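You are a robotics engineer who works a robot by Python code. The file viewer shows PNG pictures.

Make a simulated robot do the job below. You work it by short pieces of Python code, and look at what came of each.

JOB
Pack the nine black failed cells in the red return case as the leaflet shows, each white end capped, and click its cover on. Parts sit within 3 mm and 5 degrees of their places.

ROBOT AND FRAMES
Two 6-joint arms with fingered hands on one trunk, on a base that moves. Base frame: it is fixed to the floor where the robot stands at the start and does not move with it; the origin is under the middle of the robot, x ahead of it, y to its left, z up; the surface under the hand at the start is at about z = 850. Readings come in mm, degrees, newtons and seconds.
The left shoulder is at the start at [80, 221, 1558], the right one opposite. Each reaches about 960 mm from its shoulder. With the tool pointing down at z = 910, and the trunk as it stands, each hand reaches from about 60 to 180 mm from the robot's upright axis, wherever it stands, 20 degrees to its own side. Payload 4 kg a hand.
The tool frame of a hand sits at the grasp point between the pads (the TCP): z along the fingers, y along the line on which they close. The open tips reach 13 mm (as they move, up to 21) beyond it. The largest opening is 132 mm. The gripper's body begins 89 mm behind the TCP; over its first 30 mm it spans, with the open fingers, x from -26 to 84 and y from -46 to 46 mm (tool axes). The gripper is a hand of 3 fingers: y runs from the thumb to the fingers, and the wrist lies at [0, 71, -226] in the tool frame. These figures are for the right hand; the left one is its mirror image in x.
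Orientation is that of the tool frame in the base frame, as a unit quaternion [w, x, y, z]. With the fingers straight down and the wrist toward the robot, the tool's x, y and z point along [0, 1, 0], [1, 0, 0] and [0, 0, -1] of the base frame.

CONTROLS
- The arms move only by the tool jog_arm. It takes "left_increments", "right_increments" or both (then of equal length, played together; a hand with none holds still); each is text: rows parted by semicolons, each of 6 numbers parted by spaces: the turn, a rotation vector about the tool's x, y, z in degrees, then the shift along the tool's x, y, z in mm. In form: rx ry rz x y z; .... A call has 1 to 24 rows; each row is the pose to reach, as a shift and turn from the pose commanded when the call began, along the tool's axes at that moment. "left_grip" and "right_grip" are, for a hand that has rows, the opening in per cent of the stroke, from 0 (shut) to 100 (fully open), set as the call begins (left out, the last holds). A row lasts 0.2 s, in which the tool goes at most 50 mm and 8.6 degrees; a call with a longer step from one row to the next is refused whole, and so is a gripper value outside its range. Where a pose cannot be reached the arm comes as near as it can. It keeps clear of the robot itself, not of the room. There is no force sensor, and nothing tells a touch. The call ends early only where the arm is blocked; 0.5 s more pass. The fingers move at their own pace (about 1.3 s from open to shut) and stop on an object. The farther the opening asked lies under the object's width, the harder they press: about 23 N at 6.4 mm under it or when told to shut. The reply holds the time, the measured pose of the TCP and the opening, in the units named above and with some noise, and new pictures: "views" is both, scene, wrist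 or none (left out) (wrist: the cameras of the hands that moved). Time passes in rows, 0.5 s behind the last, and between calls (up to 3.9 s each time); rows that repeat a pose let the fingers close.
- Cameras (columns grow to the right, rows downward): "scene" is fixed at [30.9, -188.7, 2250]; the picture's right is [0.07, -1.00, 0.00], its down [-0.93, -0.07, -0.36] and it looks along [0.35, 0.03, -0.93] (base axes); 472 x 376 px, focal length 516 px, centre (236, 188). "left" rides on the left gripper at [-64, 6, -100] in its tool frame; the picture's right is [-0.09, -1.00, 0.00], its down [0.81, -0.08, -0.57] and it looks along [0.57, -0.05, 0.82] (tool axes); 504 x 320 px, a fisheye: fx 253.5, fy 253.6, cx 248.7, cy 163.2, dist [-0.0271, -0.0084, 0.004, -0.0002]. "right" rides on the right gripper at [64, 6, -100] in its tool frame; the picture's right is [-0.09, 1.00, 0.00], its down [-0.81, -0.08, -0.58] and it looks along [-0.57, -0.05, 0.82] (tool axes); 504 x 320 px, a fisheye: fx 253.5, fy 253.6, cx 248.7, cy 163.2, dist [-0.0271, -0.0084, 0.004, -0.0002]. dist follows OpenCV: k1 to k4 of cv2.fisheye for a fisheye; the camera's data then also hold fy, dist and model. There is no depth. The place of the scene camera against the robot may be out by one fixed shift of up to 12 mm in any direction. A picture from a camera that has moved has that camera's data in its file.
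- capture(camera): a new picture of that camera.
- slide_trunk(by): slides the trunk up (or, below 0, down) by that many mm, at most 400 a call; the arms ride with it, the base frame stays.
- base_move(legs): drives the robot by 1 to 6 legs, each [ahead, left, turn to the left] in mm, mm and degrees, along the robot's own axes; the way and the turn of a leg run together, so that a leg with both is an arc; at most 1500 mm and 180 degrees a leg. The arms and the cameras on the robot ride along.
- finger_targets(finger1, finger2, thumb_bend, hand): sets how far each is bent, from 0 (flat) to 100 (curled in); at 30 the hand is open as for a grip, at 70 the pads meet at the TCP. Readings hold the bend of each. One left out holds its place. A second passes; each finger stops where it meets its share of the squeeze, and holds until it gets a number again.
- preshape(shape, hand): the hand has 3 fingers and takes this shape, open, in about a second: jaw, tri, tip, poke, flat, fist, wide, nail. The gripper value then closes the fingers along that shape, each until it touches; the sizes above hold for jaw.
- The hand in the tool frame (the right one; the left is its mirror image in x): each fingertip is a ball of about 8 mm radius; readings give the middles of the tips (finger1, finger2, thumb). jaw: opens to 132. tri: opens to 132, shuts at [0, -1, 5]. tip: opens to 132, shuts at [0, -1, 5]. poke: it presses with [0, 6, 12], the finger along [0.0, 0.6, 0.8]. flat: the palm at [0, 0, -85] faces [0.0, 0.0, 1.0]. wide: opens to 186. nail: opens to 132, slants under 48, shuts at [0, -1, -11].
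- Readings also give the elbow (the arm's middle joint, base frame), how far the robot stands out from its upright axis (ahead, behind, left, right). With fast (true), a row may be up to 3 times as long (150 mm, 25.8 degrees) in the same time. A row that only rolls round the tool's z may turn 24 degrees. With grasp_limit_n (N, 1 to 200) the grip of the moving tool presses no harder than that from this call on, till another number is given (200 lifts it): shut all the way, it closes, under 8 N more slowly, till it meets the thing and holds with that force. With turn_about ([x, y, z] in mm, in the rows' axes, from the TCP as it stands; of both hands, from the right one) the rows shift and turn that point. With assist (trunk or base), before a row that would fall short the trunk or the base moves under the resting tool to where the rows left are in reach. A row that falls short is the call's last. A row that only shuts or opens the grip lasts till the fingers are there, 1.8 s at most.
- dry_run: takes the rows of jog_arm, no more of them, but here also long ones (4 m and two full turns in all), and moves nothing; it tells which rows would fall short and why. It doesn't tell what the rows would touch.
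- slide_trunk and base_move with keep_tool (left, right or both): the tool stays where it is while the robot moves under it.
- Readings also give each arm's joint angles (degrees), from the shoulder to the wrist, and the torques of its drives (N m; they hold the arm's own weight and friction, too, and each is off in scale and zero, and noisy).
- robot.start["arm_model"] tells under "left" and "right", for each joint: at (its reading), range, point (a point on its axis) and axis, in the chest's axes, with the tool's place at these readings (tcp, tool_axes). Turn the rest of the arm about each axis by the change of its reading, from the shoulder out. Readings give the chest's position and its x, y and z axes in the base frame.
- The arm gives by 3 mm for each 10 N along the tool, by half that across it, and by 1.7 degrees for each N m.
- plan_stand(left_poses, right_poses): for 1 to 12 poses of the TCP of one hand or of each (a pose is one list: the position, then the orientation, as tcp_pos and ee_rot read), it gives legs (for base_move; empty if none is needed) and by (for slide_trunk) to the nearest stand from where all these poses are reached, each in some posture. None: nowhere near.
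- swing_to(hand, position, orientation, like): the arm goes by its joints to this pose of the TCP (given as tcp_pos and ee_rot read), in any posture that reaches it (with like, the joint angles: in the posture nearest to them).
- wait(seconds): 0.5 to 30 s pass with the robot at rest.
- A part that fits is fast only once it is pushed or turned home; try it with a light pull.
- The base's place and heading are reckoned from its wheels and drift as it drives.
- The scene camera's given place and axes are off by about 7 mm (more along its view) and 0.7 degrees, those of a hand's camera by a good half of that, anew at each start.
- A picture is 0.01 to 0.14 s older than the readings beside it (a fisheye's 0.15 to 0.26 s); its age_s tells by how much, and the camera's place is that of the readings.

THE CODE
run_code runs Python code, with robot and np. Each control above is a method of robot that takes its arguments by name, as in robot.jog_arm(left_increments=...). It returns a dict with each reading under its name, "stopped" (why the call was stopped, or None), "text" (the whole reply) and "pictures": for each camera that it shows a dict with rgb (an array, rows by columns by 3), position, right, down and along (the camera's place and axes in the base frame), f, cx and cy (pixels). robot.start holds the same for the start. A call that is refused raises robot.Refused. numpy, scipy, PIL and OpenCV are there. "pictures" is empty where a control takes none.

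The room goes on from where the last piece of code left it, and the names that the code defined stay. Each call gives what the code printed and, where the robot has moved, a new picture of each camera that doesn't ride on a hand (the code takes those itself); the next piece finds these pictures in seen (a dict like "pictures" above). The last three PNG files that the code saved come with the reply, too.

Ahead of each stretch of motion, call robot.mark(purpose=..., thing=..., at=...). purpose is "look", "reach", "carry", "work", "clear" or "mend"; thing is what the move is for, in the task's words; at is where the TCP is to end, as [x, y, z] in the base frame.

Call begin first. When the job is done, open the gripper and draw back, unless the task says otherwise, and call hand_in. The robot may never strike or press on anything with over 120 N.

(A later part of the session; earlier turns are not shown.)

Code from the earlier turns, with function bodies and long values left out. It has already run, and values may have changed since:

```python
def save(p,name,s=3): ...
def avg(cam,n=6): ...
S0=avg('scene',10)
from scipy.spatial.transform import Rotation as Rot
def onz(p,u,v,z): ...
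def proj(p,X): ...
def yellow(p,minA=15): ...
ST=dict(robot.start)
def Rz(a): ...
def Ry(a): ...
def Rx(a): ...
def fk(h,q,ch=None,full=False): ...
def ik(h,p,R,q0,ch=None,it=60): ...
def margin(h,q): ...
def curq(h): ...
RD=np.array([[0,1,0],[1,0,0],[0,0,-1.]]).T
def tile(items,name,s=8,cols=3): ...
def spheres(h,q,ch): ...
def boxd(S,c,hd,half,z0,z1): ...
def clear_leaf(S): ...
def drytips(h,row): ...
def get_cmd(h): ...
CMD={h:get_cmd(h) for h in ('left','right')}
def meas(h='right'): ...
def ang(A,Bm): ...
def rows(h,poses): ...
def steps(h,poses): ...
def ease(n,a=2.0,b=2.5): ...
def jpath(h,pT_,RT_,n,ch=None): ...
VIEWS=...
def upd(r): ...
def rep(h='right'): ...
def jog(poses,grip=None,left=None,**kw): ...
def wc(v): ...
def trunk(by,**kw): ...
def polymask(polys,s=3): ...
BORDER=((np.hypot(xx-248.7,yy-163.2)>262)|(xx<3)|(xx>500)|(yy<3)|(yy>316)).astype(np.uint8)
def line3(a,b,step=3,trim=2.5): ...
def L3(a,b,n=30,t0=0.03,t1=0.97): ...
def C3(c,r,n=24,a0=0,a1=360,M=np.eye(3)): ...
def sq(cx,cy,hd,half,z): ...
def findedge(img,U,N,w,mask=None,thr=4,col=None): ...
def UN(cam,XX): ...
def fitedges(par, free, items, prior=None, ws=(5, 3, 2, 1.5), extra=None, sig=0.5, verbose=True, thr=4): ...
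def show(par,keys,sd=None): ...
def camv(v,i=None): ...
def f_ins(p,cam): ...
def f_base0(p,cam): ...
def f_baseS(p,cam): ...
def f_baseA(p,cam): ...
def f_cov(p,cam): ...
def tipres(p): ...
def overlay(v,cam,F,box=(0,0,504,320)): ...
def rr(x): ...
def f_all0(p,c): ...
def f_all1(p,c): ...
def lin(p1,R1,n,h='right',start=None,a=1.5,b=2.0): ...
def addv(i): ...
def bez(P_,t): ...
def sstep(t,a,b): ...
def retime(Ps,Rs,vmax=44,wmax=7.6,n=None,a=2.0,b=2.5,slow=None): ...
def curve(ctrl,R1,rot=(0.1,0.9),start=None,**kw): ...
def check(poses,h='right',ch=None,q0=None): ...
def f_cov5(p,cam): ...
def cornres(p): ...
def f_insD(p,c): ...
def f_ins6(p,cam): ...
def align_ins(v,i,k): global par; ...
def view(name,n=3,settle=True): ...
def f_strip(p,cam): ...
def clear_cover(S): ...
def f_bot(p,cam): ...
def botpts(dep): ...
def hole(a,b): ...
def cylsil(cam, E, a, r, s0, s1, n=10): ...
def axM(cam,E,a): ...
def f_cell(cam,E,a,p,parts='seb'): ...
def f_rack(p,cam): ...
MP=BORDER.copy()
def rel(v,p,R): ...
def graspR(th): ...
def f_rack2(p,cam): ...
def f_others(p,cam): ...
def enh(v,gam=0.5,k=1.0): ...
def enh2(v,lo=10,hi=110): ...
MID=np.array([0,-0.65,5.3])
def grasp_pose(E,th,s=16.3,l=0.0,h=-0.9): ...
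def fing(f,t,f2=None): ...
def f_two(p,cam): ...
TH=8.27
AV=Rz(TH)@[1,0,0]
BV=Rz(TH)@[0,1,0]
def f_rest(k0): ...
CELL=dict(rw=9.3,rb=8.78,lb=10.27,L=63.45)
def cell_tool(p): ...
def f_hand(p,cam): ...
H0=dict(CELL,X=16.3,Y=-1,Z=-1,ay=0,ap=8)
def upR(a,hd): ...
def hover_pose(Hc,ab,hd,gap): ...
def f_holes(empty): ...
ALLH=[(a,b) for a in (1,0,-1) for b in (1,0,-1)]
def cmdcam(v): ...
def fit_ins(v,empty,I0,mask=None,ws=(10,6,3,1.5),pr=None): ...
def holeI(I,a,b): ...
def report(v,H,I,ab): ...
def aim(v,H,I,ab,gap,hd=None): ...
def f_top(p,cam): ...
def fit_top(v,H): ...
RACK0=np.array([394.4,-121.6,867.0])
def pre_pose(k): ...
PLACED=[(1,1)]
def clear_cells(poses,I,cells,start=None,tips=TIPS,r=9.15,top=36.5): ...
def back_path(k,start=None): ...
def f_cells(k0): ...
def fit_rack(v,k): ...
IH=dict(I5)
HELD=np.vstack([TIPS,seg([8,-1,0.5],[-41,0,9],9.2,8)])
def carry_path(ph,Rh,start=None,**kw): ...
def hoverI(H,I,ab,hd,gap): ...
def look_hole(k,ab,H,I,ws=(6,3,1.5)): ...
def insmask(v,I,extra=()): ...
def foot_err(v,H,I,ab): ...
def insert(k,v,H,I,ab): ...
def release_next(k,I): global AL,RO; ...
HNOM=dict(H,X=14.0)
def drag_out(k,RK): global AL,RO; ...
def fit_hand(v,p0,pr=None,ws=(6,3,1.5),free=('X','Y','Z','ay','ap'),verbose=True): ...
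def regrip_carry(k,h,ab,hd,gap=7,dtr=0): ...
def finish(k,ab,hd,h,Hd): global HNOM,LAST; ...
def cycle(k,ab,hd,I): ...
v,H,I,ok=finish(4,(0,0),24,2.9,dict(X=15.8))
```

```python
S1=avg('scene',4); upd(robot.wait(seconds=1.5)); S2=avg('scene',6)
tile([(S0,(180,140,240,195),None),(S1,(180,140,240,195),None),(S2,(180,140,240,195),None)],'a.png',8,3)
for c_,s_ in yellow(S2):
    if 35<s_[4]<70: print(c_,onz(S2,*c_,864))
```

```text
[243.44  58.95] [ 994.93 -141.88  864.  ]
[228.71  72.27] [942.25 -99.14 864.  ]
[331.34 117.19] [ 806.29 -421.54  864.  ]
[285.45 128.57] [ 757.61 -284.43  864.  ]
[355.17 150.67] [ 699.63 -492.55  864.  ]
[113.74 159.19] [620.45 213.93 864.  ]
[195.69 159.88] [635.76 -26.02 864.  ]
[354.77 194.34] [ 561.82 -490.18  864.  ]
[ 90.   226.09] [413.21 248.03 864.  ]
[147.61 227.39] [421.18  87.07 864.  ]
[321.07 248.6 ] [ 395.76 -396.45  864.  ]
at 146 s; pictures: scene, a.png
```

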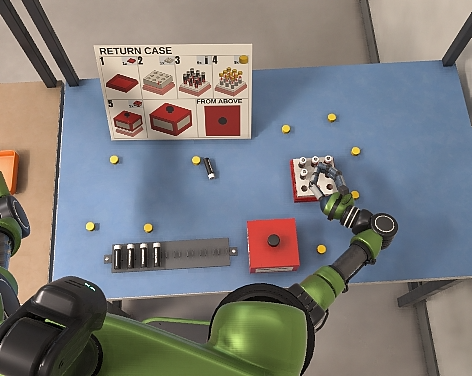

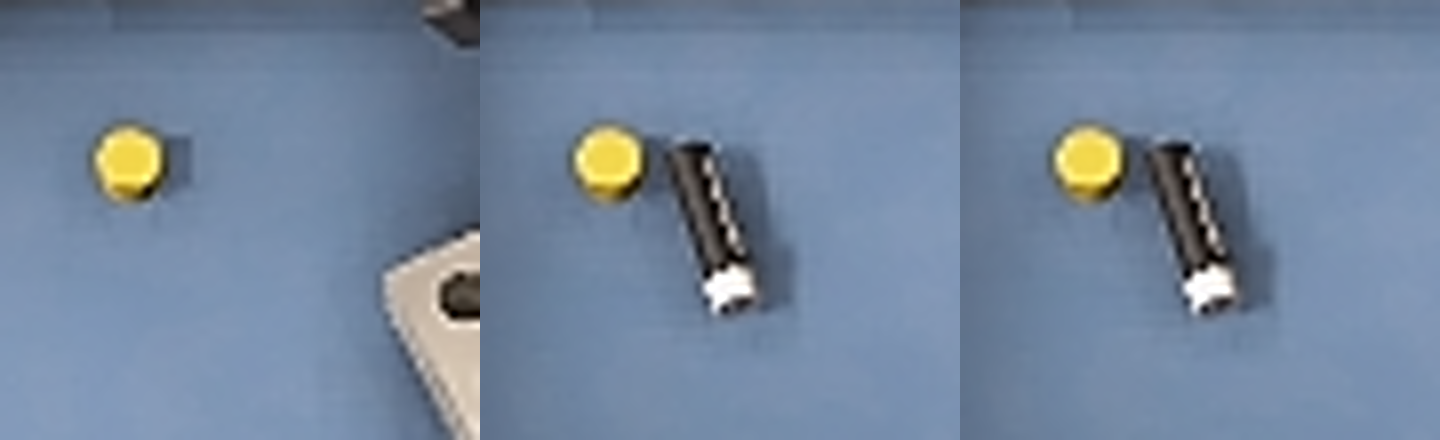

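```python
Eb=onz(S2,205.8,157.7,862)+[-4,0,0]; Ew=onz(S2,211.1,177.2,862)+[-4,0,0]; thd=np.degrees(np.arctan2(*(Ew-Eb)[1::-1]))%360
print(Eb,Ew,thd,np.linalg.norm(Ew-Eb))
AL=4; RO=0
Ew[2]=862.7
pp,Rp=grasp_pose(Ew,thd,s=16.3,l=0,h=25)
qq_,e=ik('right',pp,Rp,[-15,15,80,-40,-80,-110]); print(pp,qq_,e,margin('right',qq_))
def jcurve(ctrl,R1,q1,rot=(0.15,0.9),start=None,q0=None,**kw):
    p0,R0_=start or CMD['right']; t=np.linspace(0,1,200); q0=curq('right') if q0 is None else q0
    q0,_=ik('right',p0,R0_,q0); q1,_=ik('right',ctrl[-1],R1,q1)
    Ps=bez([p0]+list(ctrl),t); s=sstep(t,*rot)
    Rs=Rot.from_matrix(np.array([fk('right',q0+(q1-q0)*x)[1] for x in s]))
    out=retime(Ps,Rs,**kw); out[-1]=(np.array(ctrl[-1],float),R1); return out
p0,R0_=CMD['right']
path=jcurve([p0+[-5,0,45],p0+[-10,20,80],np.array([570,-220,1020.]),pp+[0,-20,110],pp+[0,0,50],pp],Rp,qq_,wmax=8.3,vmax=46,a=1.5,b=2)
o,q=check(path); print(o,q,len(path),steps('right',path),clear_cells(path[:8],IH,PLACED))
```

```text
[641.77 -54.72 862.  ] [581.31 -75.83 862.  ] 199.2484911943525 64.03884796474618
[596.13 -69.96 892.99] [-23.93  22.77  74.45 -40.36 -95.51 -88.54] 0.00037181320056038733 [ 83.07  88.77  72.45 123.64  19.49  83.46]
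[[ 589.1  -373.89  961.73    9.44    0.     72.13  228.36   56.88]
 [ 584.56 -350.73  992.48    9.04    0.     77.75  225.58   87.6 ]
 [ 583.18 -332.7  1000.09    6.55    0.     79.86  220.05   95.49]
 [ 582.5  -317.68 1003.84    3.91    0.     82.03  214.69  100.03]
 [ 582.12 -303.77 1006.03    1.33    0.     84.32  209.09  103.49]
 [ 581.95 -290.52 1007.28   -1.09    0.     85.41  203.15  106.42]
 [ 581.94 -277.71 1007.86   -3.3     0.     86.28  196.87  109.05]
 [ 582.05 -265.23 1007.92   -5.25    0.     86.96  190.27  111.44]
 [ 582.28 -253.02 1007.54   -6.91    0.     88.04  183.42  113.62]
 [ 582.6  -241.03 1006.77   -8.26    0.     89.93  176.43  115.57]
 [ 583.01 -229.22 1005.64   -9.25    0.     92.68  169.43  117.26]
 [ 583.51 -217.56 1004.17   -9.86    0.     96.34  162.6   118.65]
 [ 584.07 -206.04 1002.36  -10.09    0.    100.88  156.11  119.66]
 [ 584.72 -194.63 1000.21   -9.91    0.    106.26  150.21  120.25]
 [ 585.43 -183.31  997.69   -9.31    0.    112.39  145.11  120.34]
 [ 586.2  -172.07  994.78   -8.31    0.    119.16  140.95  119.83]
 [ 587.05 -160.88  991.43   -6.89    0.    121.75  136.91  118.65]
 [ 587.96 -149.74  987.56   -5.07    0.    121.85  132.78  116.67]
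 [ 588.94 -138.62  983.09   -2.87    0.    122.23  128.52  113.78]
 [ 589.98 -127.47  977.86   -0.3     0.    123.24  124.02  109.72]
 [ 591.1  -116.27  971.59    2.64    0.    124.88  119.16  104.37]
 [ 592.31 -104.89  963.82    5.94    0.    127.15  113.63   97.08]
 [ 593.62  -93.06  953.37    9.66    0.    130.05  106.8    86.73]
 [ 595.19  -79.39  934.86   14.23    0.    133.77   95.68   67.96]
 [ 596.11  -70.44  904.02   18.13    0.01  127.81   78.89   37.04]
 [ 596.13  -69.96  892.99   19.49    0.    123.04   73.53   26.01]] [-23.93  22.77  74.45 -40.36 -95.51 -88.54] 26 (np.float64(38.766484565187), np.float64(7.961101556003835)) [16.53 30.86 50.72 56.9  62.45 67.64 74.12 81.51]
at 146 s; pictures: none, as the robot has not moved
```

```python
def qcurve(wps,q1guess,start=None,q0=None,**kw):
    # wps: list of (p,R) or joint arrays, used as Bezier control points in joint space
    p0,R0_=start or CMD['right']; q=curq('right') if q0 is None else q0
    q,_=ik('right',p0,R0_,q); Q=[q]
    for w,g_ in zip(wps,q1guess):
        if isinstance(w,tuple): w,e=ik('right',w[0],w[1],Q[-1] if g_ is None else g_); assert e<0.5
        Q.append(np.array(w,float))
    F=[fk('right',x) for x in bez(Q,np.linspace(0,1,240))]
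    out=retime(np.array([f[0] for f in F]),Rot.from_matrix(np.array([f[1] for f in F])),**kw); out[-1]=wps[-1]; return out
path=qcurve([(p0+[-5,0,50],R0_),(p0+[-5,5,75],R0_),(pp+[0,0,90],Rp),(pp+[0,0,60],Rp),(pp,Rp)],[None,None,qq_,qq_,qq_],wmax=8.4,vmax=48,a=1.5,b=2)
o,q=check(path); print(o,q,len(path),steps('right',path),clear_cells(path[:10],IH,PLACED))
```

```text
[[ 590.96 -374.23  962.83    9.39    0.     74.04  228.14   57.98]
 [ 598.42 -351.42  975.34    8.84    0.     72.75  213.89   70.66]
 [ 605.61 -328.65  974.28    8.72    0.     66.5   195.54   70.39]
 [ 611.61 -306.71  970.57    8.69    0.     62.12  177.31   68.07]
 [ 616.37 -285.59  965.76    8.7     0.     60.46  159.74   65.18]
 [ 619.92 -265.33  960.43    8.75    0.     61.62  143.11   62.21]
 [ 622.34 -245.97  954.85    8.82    0.     65.31  127.66   59.37]
 [ 623.74 -227.59  949.23    8.9     0.     70.78  113.68   56.77]
 [ 624.23 -210.22  943.71    9.01    0.     76.7   101.55   54.45]
 [ 623.92 -193.91  938.4     9.14    0.     82.98   91.71   52.44]
 [ 622.94 -178.71  933.43    9.29    0.     89.57   84.65   50.77]
 [ 621.42 -164.63  928.91    9.46    0.     96.47   80.69   49.47]
 [ 619.47 -151.68  924.96    9.65    0.    103.67   78.31   48.58]
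 [ 617.23 -139.84  921.71    9.87    0.    103.91   76.75   48.14]
 [ 614.8  -129.05  919.27   10.12    0.    103.49   75.99   46.84]
 [ 612.28 -119.27  917.77   10.41    0.    104.55   76.02   46.15]
 [ 609.76 -110.38  917.31   10.75    0.    107.06   76.81   46.71]
 [ 607.31 -102.26  917.93   11.16    0.    110.96   78.31   48.55]
 [ 604.97  -94.77  919.61   11.66    0.    116.2    80.45   51.62]
 [ 602.76  -87.72  922.12   12.3     0.    122.62   83.06   55.66]
 [ 600.7   -80.92  924.69   13.2     0.    129.75   85.71   59.24]
 [ 598.76  -74.17  924.19   14.73    0.    133.78   86.8    57.95]
 [ 596.98  -69.99  904.87   18.06    0.    129.02   78.53   37.91]
 [ 596.13  -69.96  892.99   19.49    0.    123.04   73.53   26.01]] [-23.93  22.77  74.45 -40.36 -95.51 -88.54] 24 (np.float64(27.058532857490995), np.float64(8.336706084334002)) [16.69 27.46 32.03 30.81 30.58 36.27 45.6  56.79 69.73 85.03]
at 146 s; pictures: none, as the robot has not moved
```

```python
print(robot.dry_run(right_increments=rows('right',path))['text'][:100])
robot.mark(purpose='mend',thing='black failed cell 5, fallen on the table',at=[596,-70,865])
jog(path,grip=19)
upd(robot.wait(seconds=0.5))
v=view('F5'); c=cmdcam(v)
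def f_one(p,cam):
    E=np.array([p['x0'],p['y0'],p['ez']]); a=Rz(p['t0'])@[1,0,0]
    return f_cell(cam,E,a,p,'sebz')+cylsil(cam,E,a,p['rb'],-p['L']+2,-12,16)
F5=dict(CELL,x0=Ew[0],y0=Ew[1],ez=862.7,t0=thd)
tile([(enh(v,.7),(130,40,370,230),np.vstack([proj(c,f[0]) for f in f_one(F5,c)]))],'a.png',5,1)
```

```text
every row is in reach
right fingertips at the last pose, as now bent (base frame): [[585.0, -70.0, 8
t 151.6 tcp [597.2 -68.7 892.7] meas-cmd [ 1.07  1.26 -0.29] [-0.23  0.12 -0.01] w 24.5 q [-24.   22.3  75.4 -40.6 -96.1 -88.7] chest 1443.9
at 153 s; pictures: scene, a.png
```

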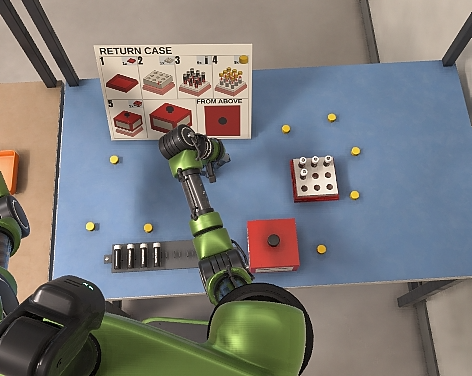

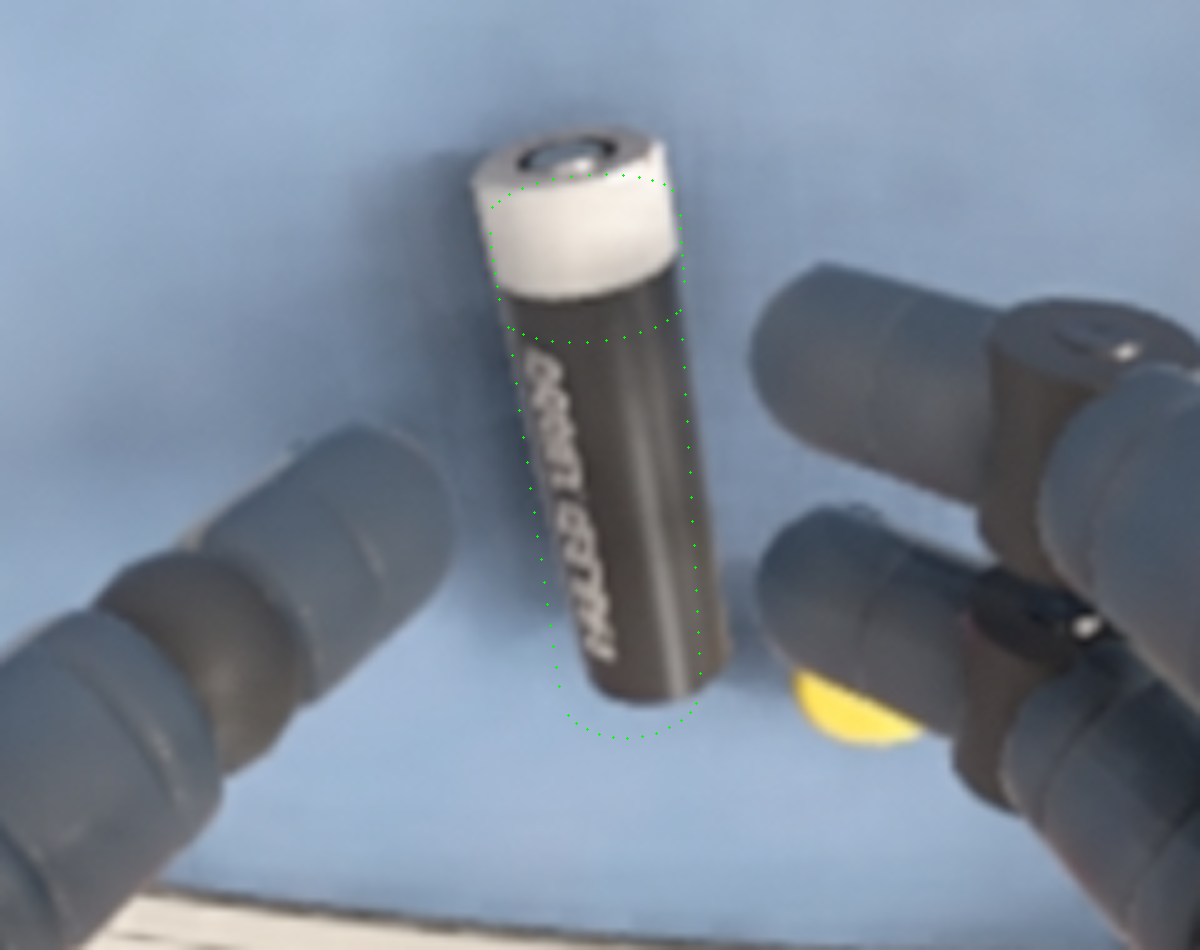

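```python
F5.update(x0=Ew[0]-4.5,y0=Ew[1]-2.5,t0=thd+3.5)
F5,info,sd=fitedges(F5,['x0','y0','t0'],[(v['rgb'],BORDER,lambda p:c,f_one)],{},ws=(6,4))
F5,info,sd=fitedges(F5,['x0','y0','t0','ez'],[(v['rgb'],BORDER,lambda p:c,f_one)],{},ws=(3,2,1.5)); show(F5,['x0','y0','t0','ez'],sd)
AL=2.5; RO=0
def depth(v,X=15.5,Z=2,ap=None):
    ap=AL if ap is None else ap
    H,info=fit_hand(v,dict(H0,X=X,Y=-0.8,Z=Z,ap=ap,ay=0),pr={'ap':(ap,0.25)})
    E,a=cell_tool(H); R=v['cmd'][1]; out=[]
    for t in ([12,17,5.3],[0,-18,5.3],[-12,17,5.3]):
        d=np.array(t)-E; d=d-a*(d@a); out.append((R@d)[2])
    print('tips over axis (f1,thumb,f2)',np.array(out)); return H,info,np.array(out)
assert abs(F5['ez']-862.6)<2 and abs(F5['t0']-thd)<8
pg,Rg=grasp_pose(np.array([F5['x0'],F5['y0'],F5['ez']]),F5['t0'],s=16.8,l=0,h=-0.8)
print(pg-CMD['right'][0])
jog(curve([pg+[0,0,16],pg+[0,0,8],pg],Rg,rot=(0,0.6),vmax=11,a=1,b=2.5))
v=view('F5b'); H,info,hs=depth(v,X=16,Z=4)
tile([(enh(v,.7),(180,75,330,235),info[0]['U'])],'a.png',5,1)
```

```text
edges [(82, 0.32)]
edges [(78, 0.3)]
x0 577.11(0.16), y0 -78.44(0.10), t0 203.18(0.16), ez 862.47(0.29)
[ -4.04  -1.36 -26.02]
t 154.2 tcp [593.9 -71.5 865.5] meas-cmd [ 1.81 -0.18 -1.47] [ 0.15  0.19 -0.22] w 24.5 q [-23.7  21.8  71.9 -39.8 -91.4 -90.2] chest 1443.8
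F5b X 16.90, Y -0.12, Z 3.06, ay 0.15, ap 2.34
    foot [-48.04  -0.29   5.71] score 0.23
tips over axis (f1,thumb,f2) [-2.04 -1.55 -1.06]
at 155 s; pictures: scene, a.png
```

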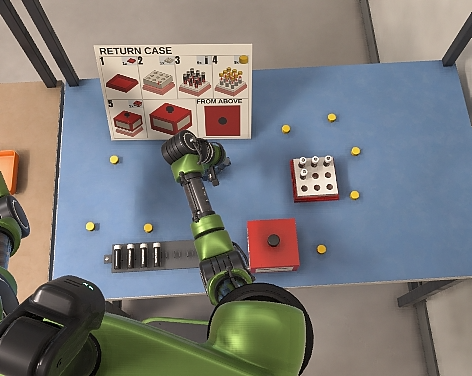

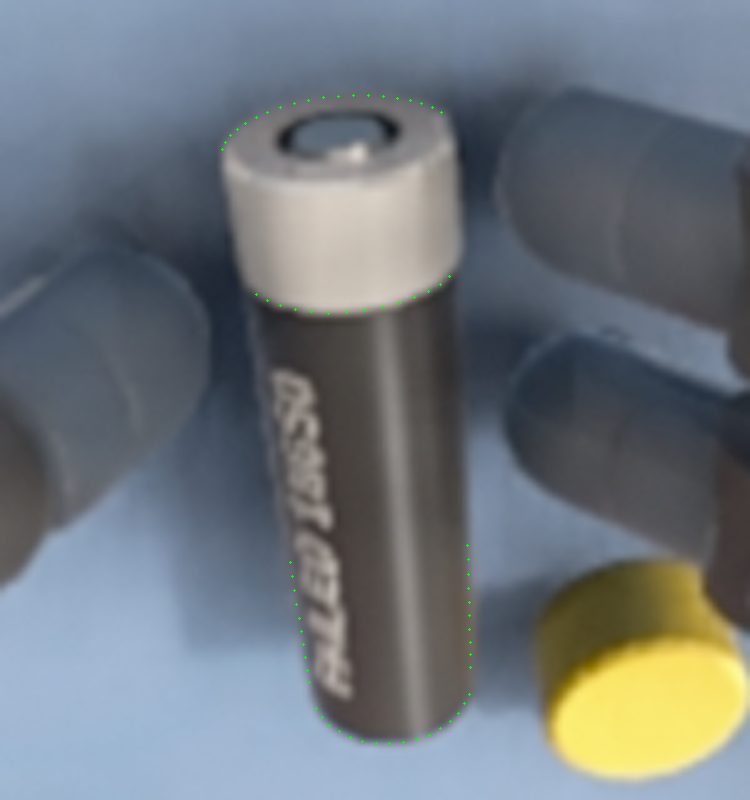

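```python
p,R=CMD['right']; p1=p+[0,0,-0.5]
jog([(p1,R),(p1,R)],grip=0,grasp_limit_n=9)
v=view('F5c'); print(ST['right_fingertips'],ST['right_bend'],ST['right_grip_width']); H,info,hs=depth(v,X=17,Z=2.5)
t_=np.array(ST['right_fingertips'])
if max(t_[0,1],t_[1,1],-t_[2,1])<17.5:
    jog([(p1+[0,0,z],R) for z in (2.5,7,11)])
    v2=view('F5d'); print(ST['right_fingertips'],ST['right_grip_width']); H2,info2=fit_hand(v2,H)
    tile([(enh(v,.7),(180,75,330,235),info[0]['U']),(enh(v2,.7),(180,75,330,235),info2[0]['U'])],'a.png',4,2)
else: tile([(enh(v,.7),(180,75,330,235),info[0]['U'])],'a.png',4,2)
```

```text
t 155.9 tcp [594.1 -71.4 865.1] meas-cmd [ 2.01 -0.08 -1.37] [ 0.15  0.19 -0.22] w 15.9 q [-23.7  21.8  71.8 -39.8 -91.4 -90.2] chest 1443.8
[[11.6, 13.9, 5.4], [-11.8, 15.5, 5.0], [-0.3, -15.7, 2.8]] [66.0, 66.0, 65.0] 15.8
F5c X 16.86, Y -0.81, Z 2.53, ay 0.27, ap 2.52
    foot [-48.08  -1.12   5.39] score 0.22
tips over axis (f1,thumb,f2) [-2.55 -2.02 -1.5 ]
t 157.4 tcp [594.9 -70.4 876.2] meas-cmd [ 2.81  0.92 -1.27] [ 0.15  0.19 -0.22] w 15.8 q [-23.8  21.8  73.6 -39.8 -92.7 -91.3] chest 1443.8
[[11.6, 13.9, 5.4], [-11.8, 15.5, 5.0], [-0.3, -15.7, 2.8]] 15.8
F5d X 16.91, Y -0.85, Z 2.14, ay 0.18, ap 4.31
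    foot [-47.91  -1.06   7.02] score 0.30
at 158 s; pictures: scene, a.png
```

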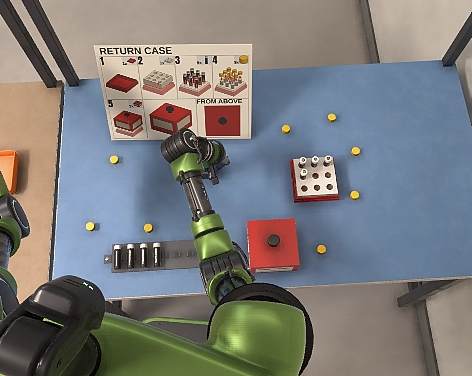

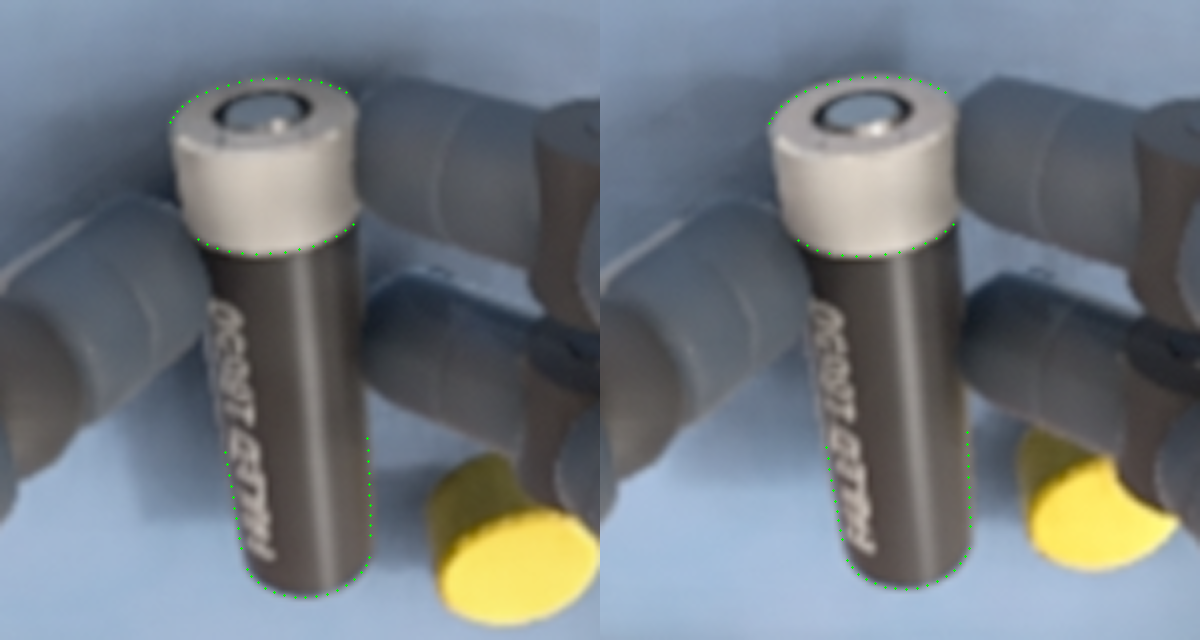

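```python
HN5=dict(H2,ap=3.3,Z=2.3)
ph,Rh=hoverI(HN5,IH,(0,0),24,7); p0,R0_=CMD['right']; qP=np.array([42.8,14.8,62.6,80.6,-105.4,-8.6])
path=qcurve([(p0+[0,0,40],R0_),(p0+[0,0,70],R0_),(ph+[0,10,110],Rh),(ph+[0,0,90],Rh),(ph+[0,0,60],Rh),(ph,Rh)],[None,None,qP,qP,qP,qP],wmax=8.3,vmax=40,a=1.5,b=2.5)
o,q=check(path+[(ph-[0,0,32],Rh)]); print(o[:,[0,1,2,3,5,6,7]],len(path),steps('right',path),clear_cells(path[-10:],IH,PLACED,start=path[-11],tips=HELD))
```

```text
[[ 592.76  -71.67  890.29   21.02  118.95   76.01   22.31]
 [ 594.08  -76.08  897.93   18.59  116.31   77.99   31.26]
 [ 595.59  -80.47  897.08   17.46  110.19   76.32   31.32]
 [ 597.5   -85.03  895.99   16.6   104.62   74.31   29.06]
 [ 599.81  -89.97  895.7    15.89  100.09   72.5    27.32]
 [ 602.47  -95.5   896.52   15.26   96.71   71.12   26.81]
 [ 605.45 -101.8   898.51   14.69   94.52   70.25   27.63]
 [ 608.67 -109.02  901.63   14.16   93.51   69.97   29.75]
 [ 612.02 -117.31  905.81   13.67   93.73   70.33   33.11]
 [ 615.39 -126.74  910.93   13.21   95.25   71.38   37.64]
 [ 618.66 -137.4   916.89   12.77   98.17   73.16   41.67]
 [ 621.69 -149.34  923.56   12.34   96.49   75.7    45.46]
 [ 624.33 -162.56  930.82   11.93   91.45   79.06   49.65]
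 [ 626.44 -177.07  938.57   11.54   86.69   83.8    54.2 ]
 [ 627.87 -192.85  946.68   11.15   82.26   91.63   59.08]
 [ 628.48 -209.84  955.04   10.77   78.2   102.35   64.26]
 [ 628.12 -228.01  963.54   10.41   74.55  115.5    69.73]
 [ 626.66 -247.3   972.04   10.05   71.42  130.65   75.42]
 [ 623.99 -267.63  980.38    9.7    70.14  147.44   81.27]
 [ 619.98 -288.96  988.3     9.36   71.4   165.6    87.09]
 [ 614.55 -311.26  995.36    9.04   75.21  184.85   92.52]
 [ 607.64 -334.54 1000.57    8.74   81.06  204.84   96.64]
 [ 599.37 -358.91 1000.64    8.51   86.86  224.45   96.18]
 [ 592.59 -377.21  976.17    8.74   79.13  231.2    71.73]
 [ 590.95 -376.79  952.81    9.19   67.03  224.7    48.37]
 [ 590.18 -376.05  945.05    9.36   63.43  222.69   40.61]
 [ 590.18 -376.05  913.05   10.57   59.92  217.76    8.61]] 26 (np.float64(31.29780881753515), np.float64(8.109150429936975)) [69.06 52.19 36.22 23.59 19.68 20.56 24.3  13.51 12.4  12.58]
at 158 s; pictures: none, as the robot has not moved
```

```python
path=qcurve([(p0+[0,0,50],R0_),(p0+[0,0,80],R0_),(ph+[0,10,105],Rh),(ph+[0,0,90],Rh),(ph+[0,0,60],Rh),(ph,Rh)],[None,None,qP,qP,qP,qP],wmax=8.3,vmax=40,a=1.5,b=2.5)
o,q=check(path); print(o[:,3:].min(0),len(path))
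robot.mark(purpose='carry',thing='black failed cell 5',at=[590,-376,913])
jog(path[:14])
v=view('F5e',n=2,settle=False); H,info=fit_hand(v,HN5)
assert ST['right_grip_width']>12
jog(path[14:])
v,H,I=look_hole(4,(0,0),HN5,IH)
```

```text
[ 8.47  0.   63.43 72.48 22.44] 26
t 161.3 tcp [ 627.1 -177.5  940.1] meas-cmd [ 1.34 -0.31 -1.24] [-0.03 -0.08 -0.34] w 15.8 q [  13.9   16.    81.6   31.9 -103.9  -41.4] chest 1442.6
F5e X 17.19, Y -0.82, Z 1.78, ay 0.31, ap 4.72
    foot [-47.59  -1.17   7.13] score 0.23
t 164.8 tcp [ 591.8 -375.5  944.2] meas-cmd [ 1.62  0.55 -0.85] [-0.14  0.11 -0.16] w 15.8 q [  43.1   15.5   58.2   82.5 -105.5  -15.9] chest 1442.5
V5 X 17.17, Y -0.89, Z 1.83, ay 0.17, ap 4.21
    foot [-47.66  -1.08   6.61] score 0.26
edges [(119, 0.07)]
ix 592.81(0.07), iy -374.39(0.06), iz 889.29(0.14), ih 8.69(0.07)
foot-hole (fwd,left,up) [0.78 0.48 7.8 ] tilt [-0.91  0.01]
at 165 s; pictures: scene, a.png
```

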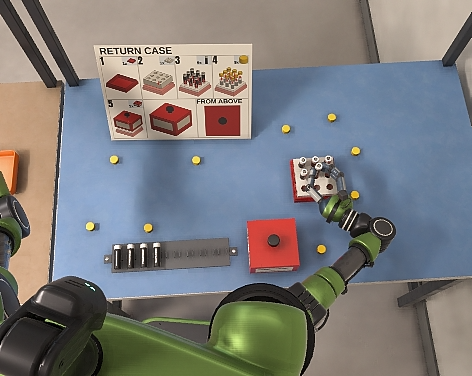

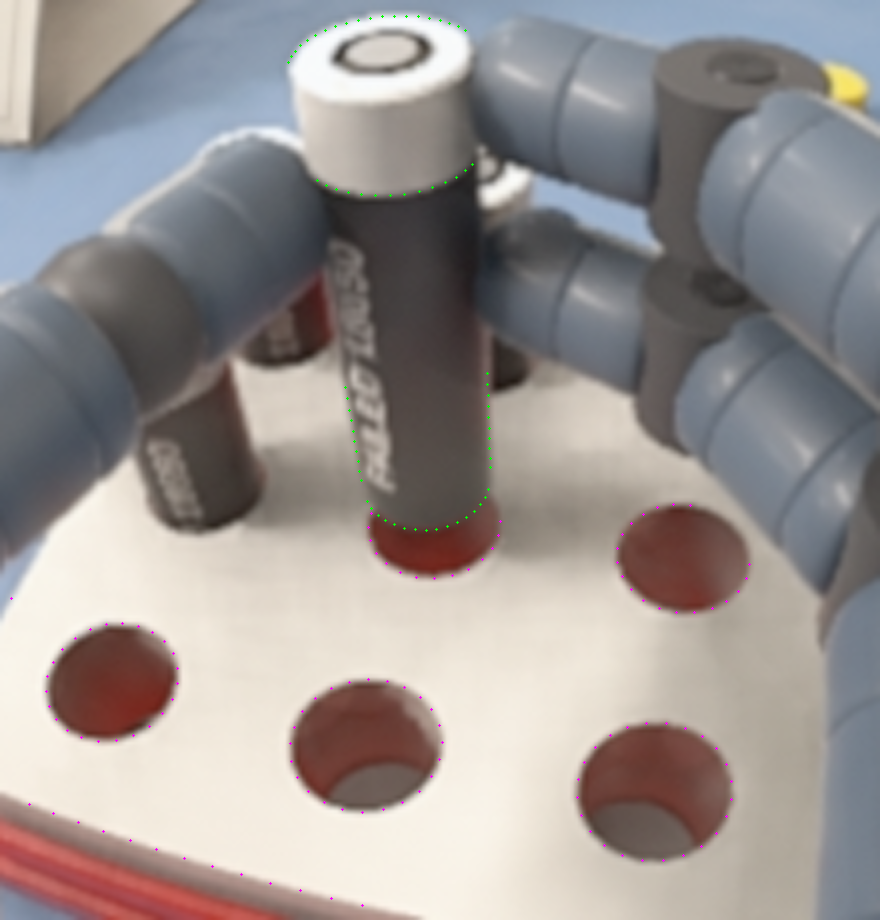

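```python
def insert(k,v,H,I,ab):
    e=foot_err(v,H,I,ab); g=e[2]
    p1,R1=aim(v,H,I,ab,0)
    if np.hypot(*e[:2])>1.6:
        jog([(p1+[0,0,z],R1) for z in ((g+2.5)/2,2.5)])
        v,H,I=look_hole(k,ab,H,I,ws=(3,1.5)); p1,R1=aim(v,H,I,ab,0); zs=(1.5,-0.5,-4.5)
    else: zs=(g*0.6,1.0,-1.5,-4.5)
    jog([(p1+[0,0,z],R1) for z in zs])
    v=view('V%dc'%(k+1)); H2=fit_top(v,H)
    I2,info2=fit_ins(v,[h for h in ALLH if h not in PLACED+[ab]],I,mask=insmask(v,I,[ab]),ws=(4,2.5,1.5),pr={'ih':(I['ih'],.2),'iz':(I['iz'],1),'ix':(I['ix'],1.5),'iy':(I['iy'],1.5)}); report(v,H2,I2,ab)
    e=foot_err(v,H2,I2,ab)
    if not(abs(H2['X']-H['X'])<0.6 and e[2]<-3.0):
        print('NOT IN'); save(v,'a.png',2); return v,H2,I2,False
    p,R=CMD['right']
    room=(p+R@[-12,17,5])[2]-8-I2['iz']-0.6
    p2=p+[-0.5*e[0],-0.5*e[1],-min(29.0+e[2],room)]
    jog(lin(p2,R,4,a=1,b=2.5))
    v=view('V%dd'%(k+1)); H3=fit_top(v,H2)
    I3,info2=fit_ins(v,[h for h in ALLH if h not in PLACED+[ab]],I2,mask=insmask(v,I2,[ab]),ws=(3,1.5),pr={'ih':(I2['ih'],.2),'iz':(I2['iz'],.7),'ix':(I2['ix'],1),'iy':(I2['iy'],1)}); report(v,H3,I3,ab)
    save(v,'a.png',2); PLACED.append(ab)
    return v,H3,I3,True
v,H,I,ok=insert(4,v,H,I,(0,0))
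if ok:
    robot.mark(purpose='clear',thing='black failed cell 5',at=[575,-380,935])
    jog([CMD['right']],grip=15.2)
    v2=view('V5e'); H5=fit_top(v2,dict(H,X=H['X']-1)); report(v2,H5,I,(0,0))
    tile([(enh(v,.7),(180,70,330,220),None),(enh(v2,.7),(180,70,330,220),None)],'a.png',4,2)
```

```text
t 166.5 tcp [ 591.3 -375.7  931.9] meas-cmd [ 0.93  0.81 -0.91] [-0.29  0.15 -0.16] w 15.7 q [  43.2   16.3   55.6   81.1 -105.   -17.4] chest 1442.5
X 17.38, Y -0.86
edges [(101, 0.12)]
ix 592.82(0.06), iy -373.88(0.07), iz 889.16(0.13), ih 8.61(0.07)
foot-hole (fwd,left,up) [-0.2  -0.49 -4.15] tilt [ 0. -0.]
t 168.2 tcp [ 590.3 -376.7  907.6] meas-cmd [-0.06 -0.46 -2.44] [-0.29  0.15 -0.16] w 14.5 q [  43.2   18.7   47.5   79.7 -104.   -23.1] chest 1442.5
X 17.36, Y -0.91
edges [(62, 0.13)]
ix 593.60(0.08), iy -374.21(0.08), iz 890.09(0.14), ih 8.56(0.10)
foot-hole (fwd,left,up) [ -0.68   0.42 -27.87] tilt [ 0. -0.]
t 170.0 tcp [ 590.3 -376.7  907.8] meas-cmd [-0.06 -0.46 -2.24] [-0.29  0.15 -0.16] w 18.5 q [  43.2   18.7   47.6   79.7 -104.   -23.1] chest 1442.6
X 16.61, Y -0.72
foot-hole (fwd,left,up) [ -0.74   0.24 -28.62] tilt [ 0. -0.]
at 171 s; pictures: scene, a.png
```

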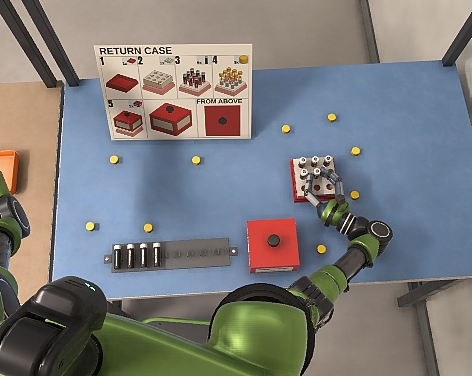

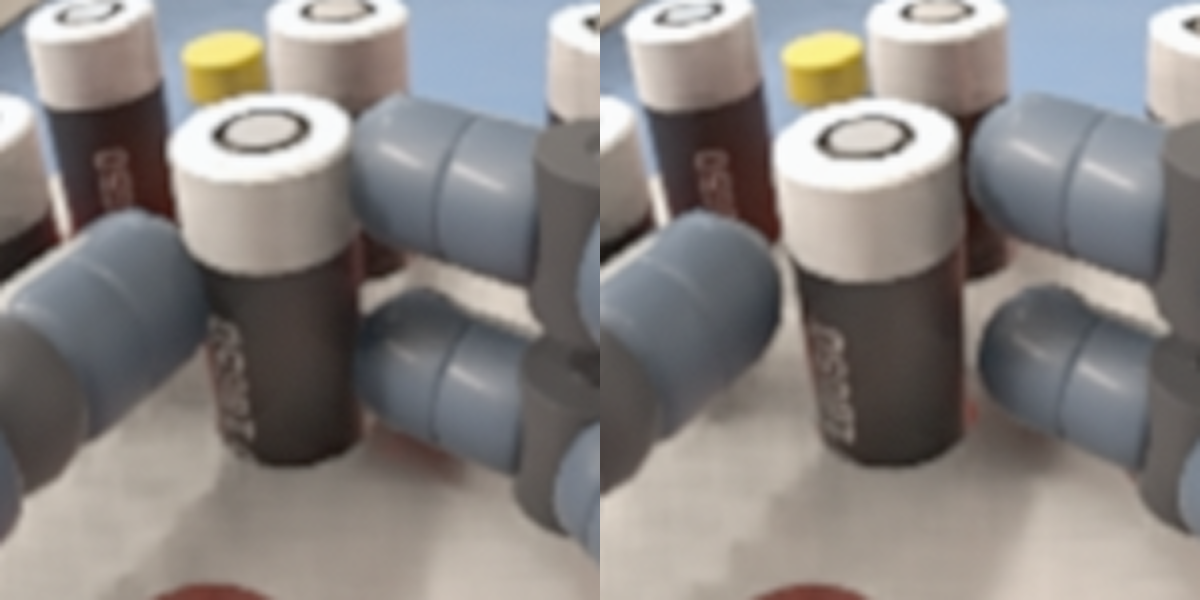

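```python
def regrip(k,Hd,hh):
    p,R=CMD['right']
    R1=Rz(TH)@Rx(2.0)@Ry(6.5)@Rz(-90)@RD
    p1=p+R@MID-R1@MID+[0,0,-2.6-hh]
    robot.mark(purpose='reach',thing='black failed cell %d, at its widest'%(k+1),at=list(map(float,p1)))
    jog([(p,R),((p+p1)/2,R1),(p1,R1)],grip=16.3)
    v=view('G%d'%(k+1)); H,info,hs=depth(v,X=Hd['X']-0.5,Z=1,ap=6.5)
    dz=-2.3-min(hs[1],hs[2]); assert abs(dz)<2.2 and abs(H['Y']+0.8)<2.2 and 13<H['X']<18.5
    if abs(dz)>0.45:
        p1=p1+[0,0,dz]; jog([(p1,R1)])
    jog([(p1,R1),(p1,R1)],grip=0,grasp_limit_n=9)
    v=view('H%d'%(k+1)); H,info,hs=depth(v,X=H['X'],Z=H['Z']-dz,ap=6.5); t_=np.array(ST['right_fingertips']); print(t_.tolist(),ST['right_bend'])
    tile([(enh(v,.7),(180,75,330,235),info[0]['U'])],'b.png',3,1)
    assert min(ST['right_bend'])>=65 and hs.mean()<-1.9
    robot.mark(purpose='carry',thing='black failed cell %d'%(k+1),at=[590,-376,913])
    jog([(p1+[0,0,z],R1) for z in (2.5,7,11)])
    v2=view('L%d'%(k+1)); H2,info2=fit_hand(v2,H)
    tile([(enh(v,.7),(180,75,330,235),info[0]['U']),(enh(v2,.7),(180,75,330,235),info2[0]['U'])],'b.png',3,2)
    assert ST['right_grip_width']>12.5 and H2['Z']+H2['X']*np.sin(np.radians(H2['ap']))<3.6 and H2['ap']<11
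    return H2
def carry_in(k,H2,ab,hd,gap=7):
    global LAST
    HN=dict(H2,ap=H2['ap']-0.3)
    ph,Rh=hoverI(HN,IH,ab,hd,gap)
    p0,_=CMD['right']
    ctrl=[p0+[0,0,35],p0+[25,0,100],np.array([500,p0[1]*0.6-60,1010.]),np.array([ph[0]-20,ph[1]+30,1020]),ph+[0,0,85],ph+[0,0,45],ph]
    path=curve(ctrl,Rh,rot=(0.08,0.78),vmax=40); o,q=check(path+[(ph-[0,0,gap+28],Rh)])
    cl=clear_cells(path[-5:],IH,PLACED,start=path[-6],tips=HELD)
    print('plan',o[:,3:].min(0),len(path),cl)
    assert o[:,3].min()>2 and o[:,4].max()<1 and o[:,5].min()>6 and cl.min()>3 and len(path)<=24
    robot.mark(purpose='carry',thing='black failed cell %d'%(k+1),at=list(map(float,ph-[0,0,gap+28])))
    jog(path)
    v,H,I=look_hole(k,ab,HN,IH); LAST=(v,H,I); e=foot_err(v,H,I,ab)
    assert 12<ST['right_grip_width']<17.5 and abs(H['Z']-HN['Z'])<1.2 and abs(H['ap']-HN['ap'])<2.5 and np.hypot(*e[:2])<4.5 and 4<e[2]<10
    return insert(k,v,H,I,ab)
def cycle(k,ab,hd,I):
    global HD_,HH_,H2_
    v,RK=release_next(k,I)
    off=Rz(-TH)@(np.array([RK['x0'],RK['y0'],RK['ez']])-(RACK0+36*k*BV))
    assert np.abs(off).max()<4 and abs(RK['t0']-TH)<5
    vD,HD_,HH_,hr=drag_out(k,RK)
    assert 0<HH_<4.2 and 9<ST['right_grip_width']<17
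    H2_=regrip(k,HD_,HH_)
    return carry_in(k,H2_,ab,hd)
def release_next(k,I,grip=14.7):
    global AL,RO
    AL=8; RO=0
    path=back_path(k); o,q=check(path); cl=clear_cells(path[:5],I,PLACED)
    print('plan',o[:,3:].min(0),len(path),cl)
    assert o[:,3].min()>2 and o[:,4].max()<1 and o[:,5].min()>5 and cl.min()>-0.8
    robot.mark(purpose='reach',thing='black failed cell %d'%(k+1),at=list(map(float,path[-1][0]-[0,0,20])))
    if ST['right_grip_width']>17.5: jog(path)
    else: jog([CMD['right'],CMD['right']]+path,grip=15.3)
    v=view('P%d'%(k+1)); RK,info=fit_rack(v,k)
    tile([(enh(v,.6),(70,55,330,200),info[0]['U'])],'c.png',2,1)
    return v,RK
IH.update(ix=592.9,iy=-374.1,iz=889.6,ih=8.55)
v,H,I,ok=cycle(5,(0,-1),23,I)
```

```text
plan [  8.16   0.    44.17 223.09  14.77] 19 [ 1.48  1.9   8.42 33.57 45.41]
t 175.6 tcp [356.   53.1 892.5] meas-cmd [ 2.8  -0.55 -1.75] [-0.11  0.04  0.13] w 19.0 q [-33.3  -0.3 105.   38.9 -91.4 123.5] chest 1444.0
edges [(164, 0.16)]
ez 867.29(0.28) t0 14.2 offsets (along,left): [[-1.5, 2.8], [-1.4, 2.3], [-1.4, 2.3], [-1.5, 2.2]]
Traceback (most recent call last):
  File "code84", line 59, in <module>
    v,H,I,ok=cycle(5,(0,-1),23,I)
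             ~~~~~^^^^^^^^^^^^^^^
  File "code84", line 41, in cycle
    assert np.abs(off).max()<4 and abs(RK['t0']-TH)<5
           ^^^^^^^^^^^^^^^^^^^^^^^^^^^^^^^^^^^^^^^^^^
AssertionError
at 176 s; pictures: scene, c.png
```

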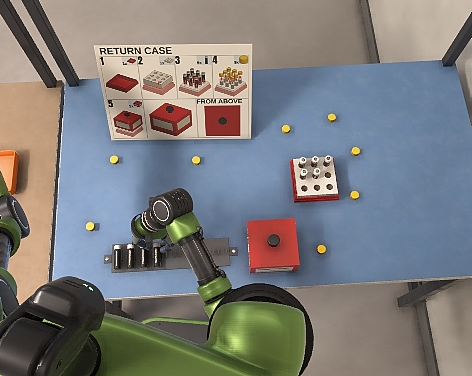

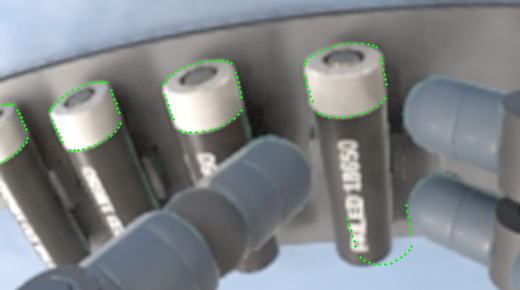

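```python
def fit_rack(v,k):
    c=cmdcam(v); p=dict(CELL,ez=RACK0[2]+0.7,t0=TH); n=min(9-k,4); pr={'ez':(RACK0[2]+0.7,1.0),'t0':(TH,1.5)}
    for j in range(n): p['x%d'%j],p['y%d'%j]=(RACK0+36*(k+j)*BV+[-1,1.2,0])[:2]
    free=[a+str(j) for j in range(n) for a in 'xy']
    def fw(p,cam): return sum([f_cell(cam,np.array([p['x%d'%j],p['y%d'%j],p['ez']]),AV,p,'seb') for j in range(n)],[])
    p,info,sd=fitedges(p,free,[(v['rgb'],MP,lambda p:c,fw)],{},ws=(6,4,2),verbose=False)
    p,info,sd=fitedges(p,free+['ez','t0'],[(v['rgb'],MP,lambda p:c,f_cells(k))],pr,ws=(3,2,1.5))
    print('ez %.2f(%.2f) t0 %.1f'%(p['ez'],sd.get('ez',-1),p['t0']),'offsets (along,left):',[np.round((Rz(-TH)@(np.array([p['x%d'%j],p['y%d'%j],0])-(RACK0+36*(k+j)*BV)))[:2],1).tolist() for j in range(n)])
    return p,info
def pick_place(k,ab,hd,RK):
    global HD_,HH_,H2_
    off=Rz(-TH)@(np.array([RK['x0'],RK['y0'],RK['ez']])-(RACK0+36*k*BV))
    assert np.abs(off).max()<4 and abs(RK['t0']-TH)<4
    vD,HD_,HH_,hr=drag_out(k,RK)
    assert 0<HH_<4.2 and 9<ST['right_grip_width']<17
    H2_=regrip(k,HD_,HH_)
    return carry_in(k,H2_,ab,hd)
v=view('P6b'); RK,info=fit_rack(v,5)
v,H,I,ok=pick_place(5,(0,-1),23,RK)
```

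```text
edges [(174, 0.14)]
ez 867.04(0.20) t0 8.1 offsets (along,left): [[-1.7, 2.3], [-1.6, 2.3], [-1.7, 2.4], [-1.7, 2.3]]
t 177.9 tcp [352.6  53.  873.2] meas-cmd [ 1.14 -1.71 -0.89] [0.02 0.05 0.24] w 19.0 q [-33.8  -0.8 102.2  38.8 -88.6 121.8] chest 1444.0
t 179.5 tcp [379.1  57.4 872.2] meas-cmd [ 1.74 -1.08 -1.89] [-0.11  0.15  0.13] w 11.2 q [-32.2   2.8  98.2  39.2 -89.2 120.3] chest 1444.0
D6 X 16.53, Y -1.08, Z 4.86, ay -1.50, ap 7.95
    foot [-47.82   0.61  13.85] score 0.37
edges [(63, 0.16)]
ex 392.99(0.38), ey -120.21(0.33), ez 866.56(0.36)
tip height: from held cell 1.85, from rack 2.2813920172437747, planned 1.8
t 181.6 tcp [377.8  58.8 870. ] meas-cmd [0.55 0.52 0.37] [-0.13  0.01  0.25] w 21.1 q [-31.6   1.5  98.7  40.4 -87.1 117.9] chest 1444.0
G6 X 15.38, Y -0.82, Z 0.43, ay -0.90, ap 6.28
    foot [-49.22   0.19   7.54] score 0.29
tips over axis (f1,thumb,f2) [-5.09 -2.54 -2.45]
t 183.2 tcp [378.8  57.7 868.8] meas-cmd [ 1.55 -0.58 -0.83] [-0.25  0.01  0.25] w 17.3 q [-31.6   1.4  98.6  40.4 -87.  117.9] chest 1443.9
H6 X 15.34, Y -0.61, Z -0.17, ay -0.93, ap 6.43
    foot [-49.24   0.44   7.11] score 0.31
tips over axis (f1,thumb,f2) [-5.68 -3.1  -2.98]
[[12.4, 14.7, 5.4], [-11.3, 14.7, 5.5], [0.0, -15.5, 3.1]] [66.0, 66.0, 65.0]
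t 184.7 tcp [378.   59.2 879.1] meas-cmd [ 0.75  0.92 -1.53] [-0.24 -0.11  0.25] w 17.1 q [-31.5   1.5 100.3  40.3 -88.3 119. ] chest 1443.9
L6 X 15.18, Y -0.65, Z 0.10, ay -0.90, ap 6.50
    foot [-49.39   0.36   7.46] score 0.30
plan [  7.65   0.    52.59 223.68   6.8 ] 20 [31.81 25.18 13.78 14.95 13.78]
t 190.4 tcp [ 600.  -411.   945.8] meas-cmd [ 3.2  -0.33 -0.71] [-0.36  0.32  0.1 ] w 15.9 q [  45.5   20.    53.6   80.1 -106.4  -13.9] chest 1442.8
V6 X 14.81, Y -1.28, Z -0.09, ay -1.20, ap 11.76
    foot [-48.81   0.05  13.15] score 0.22
edges [(96, 0.11)]
ix 591.89(0.09), iy -373.34(0.07), iz 890.65(0.20), ih 8.50(0.11)
foot-hole (fwd,left,up) [ 6.73 -0.8   5.92] tilt [-5.55  0.29]
Traceback (most recent call last):
  File "code85", line 20, in <module>
    v,H,I,ok=pick_place(5,(0,-1),23,RK)
             ~~~~~~~~~~^^^^^^^^^^^^^^^^
  File "code85", line 18, in pick_place
    return carry_in(k,H2_,ab,hd)
  File "code84", line 35, in carry_in
    assert 12<ST['right_grip_width']<17.5 and abs(H['Z']-HN['Z'])<1.2 and abs(H['ap']-HN['ap'])<2.5 and np.hypot(*e[:2])<4.5 and 4<e[2]<10
           ^^^^^^^^^^^^^^^^^^^^^^^^^^^^^^^^^^^^^^^^^^^^^^^^^^^^^^^^^^^^^^^^^^^^^^^^^^^^^^^^^^^^^^^^^^^^^^^^^^^^^^^^^^^^^^^^^^^^^^^^^^^^^^^
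AssertionError
at 191 s; pictures: scene, b.png, a.png
```

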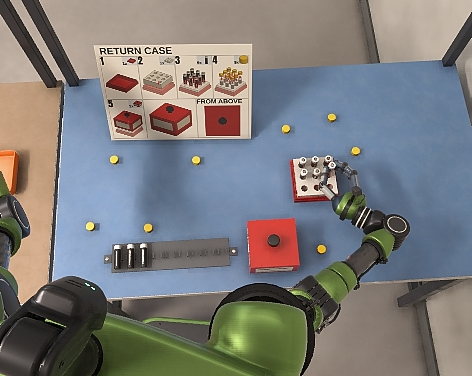

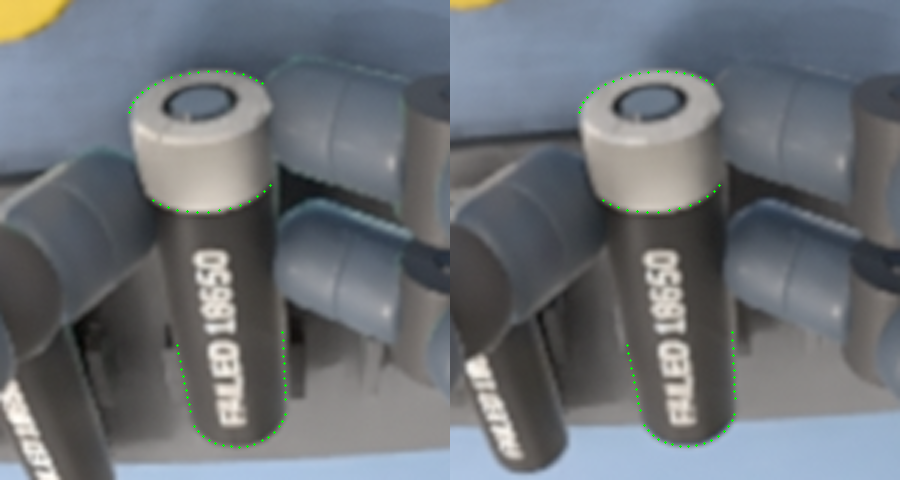

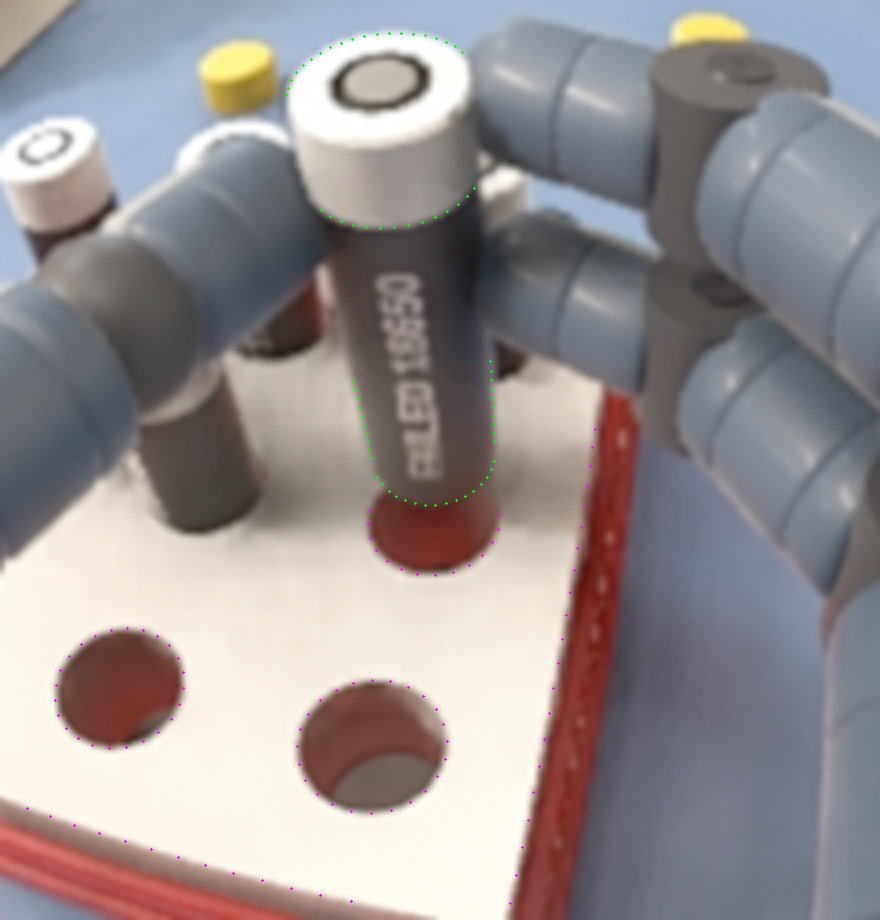

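```python
v,H,I=LAST
v,H,I,ok=insert(5,v,H,I,(0,-1))
```

```text
t 191.7 tcp [ 596.4 -410.3  941.5] meas-cmd [ 1.52  0.59 -2.11] [ 0.09  0.19 -0.02] w 15.9 q [  45.2   18.6   58.6   77.5 -106.2   -7.3] chest 1442.8
V6 X 14.77, Y -1.40, Z 0.00, ay -1.46, ap 11.95
    foot [-48.8    0.22  13.46] score 0.31
edges [(84, 0.13)]
ix 592.10(0.09), iy -374.43(0.09), iz 891.31(0.23), ih 8.31(0.12)
foot-hole (fwd,left,up) [0.65 0.89 1.79] tilt [-0.19  0.26]
t 193.2 tcp [ 596.7 -411.7  936.4] meas-cmd [ 1.84  0.4  -0.93] [ 0.02 -0.14  0.13] w 15.9 q [  45.4   19.1   56.9   77.2 -106.2   -8.6] chest 1442.8
X 14.77, Y -1.27
edges [(83, 0.11)]
ix 592.72(0.08), iy -373.86(0.08), iz 890.18(0.20), ih 8.29(0.10)
foot-hole (fwd,left,up) [-0.79 -0.41 -3.37] tilt [ 0. -0.]
t 194.9 tcp [ 596.4 -412.1  910.4] meas-cmd [ 1.25 -0.34 -1.58] [-0.04  0.18  0.12] w 15.9 q [  45.3   21.4   49.    75.5 -104.8  -14. ] chest 1442.9
X 14.87, Y -1.35
edges [(66, 0.11)]
ix 592.81(0.08), iy -374.25(0.09), iz 890.46(0.13), ih 8.26(0.11)
foot-hole (fwd,left,up) [ -0.29   0.26 -28.91] tilt [ 0. -0.]
at 195 s; pictures: scene, a.png
```

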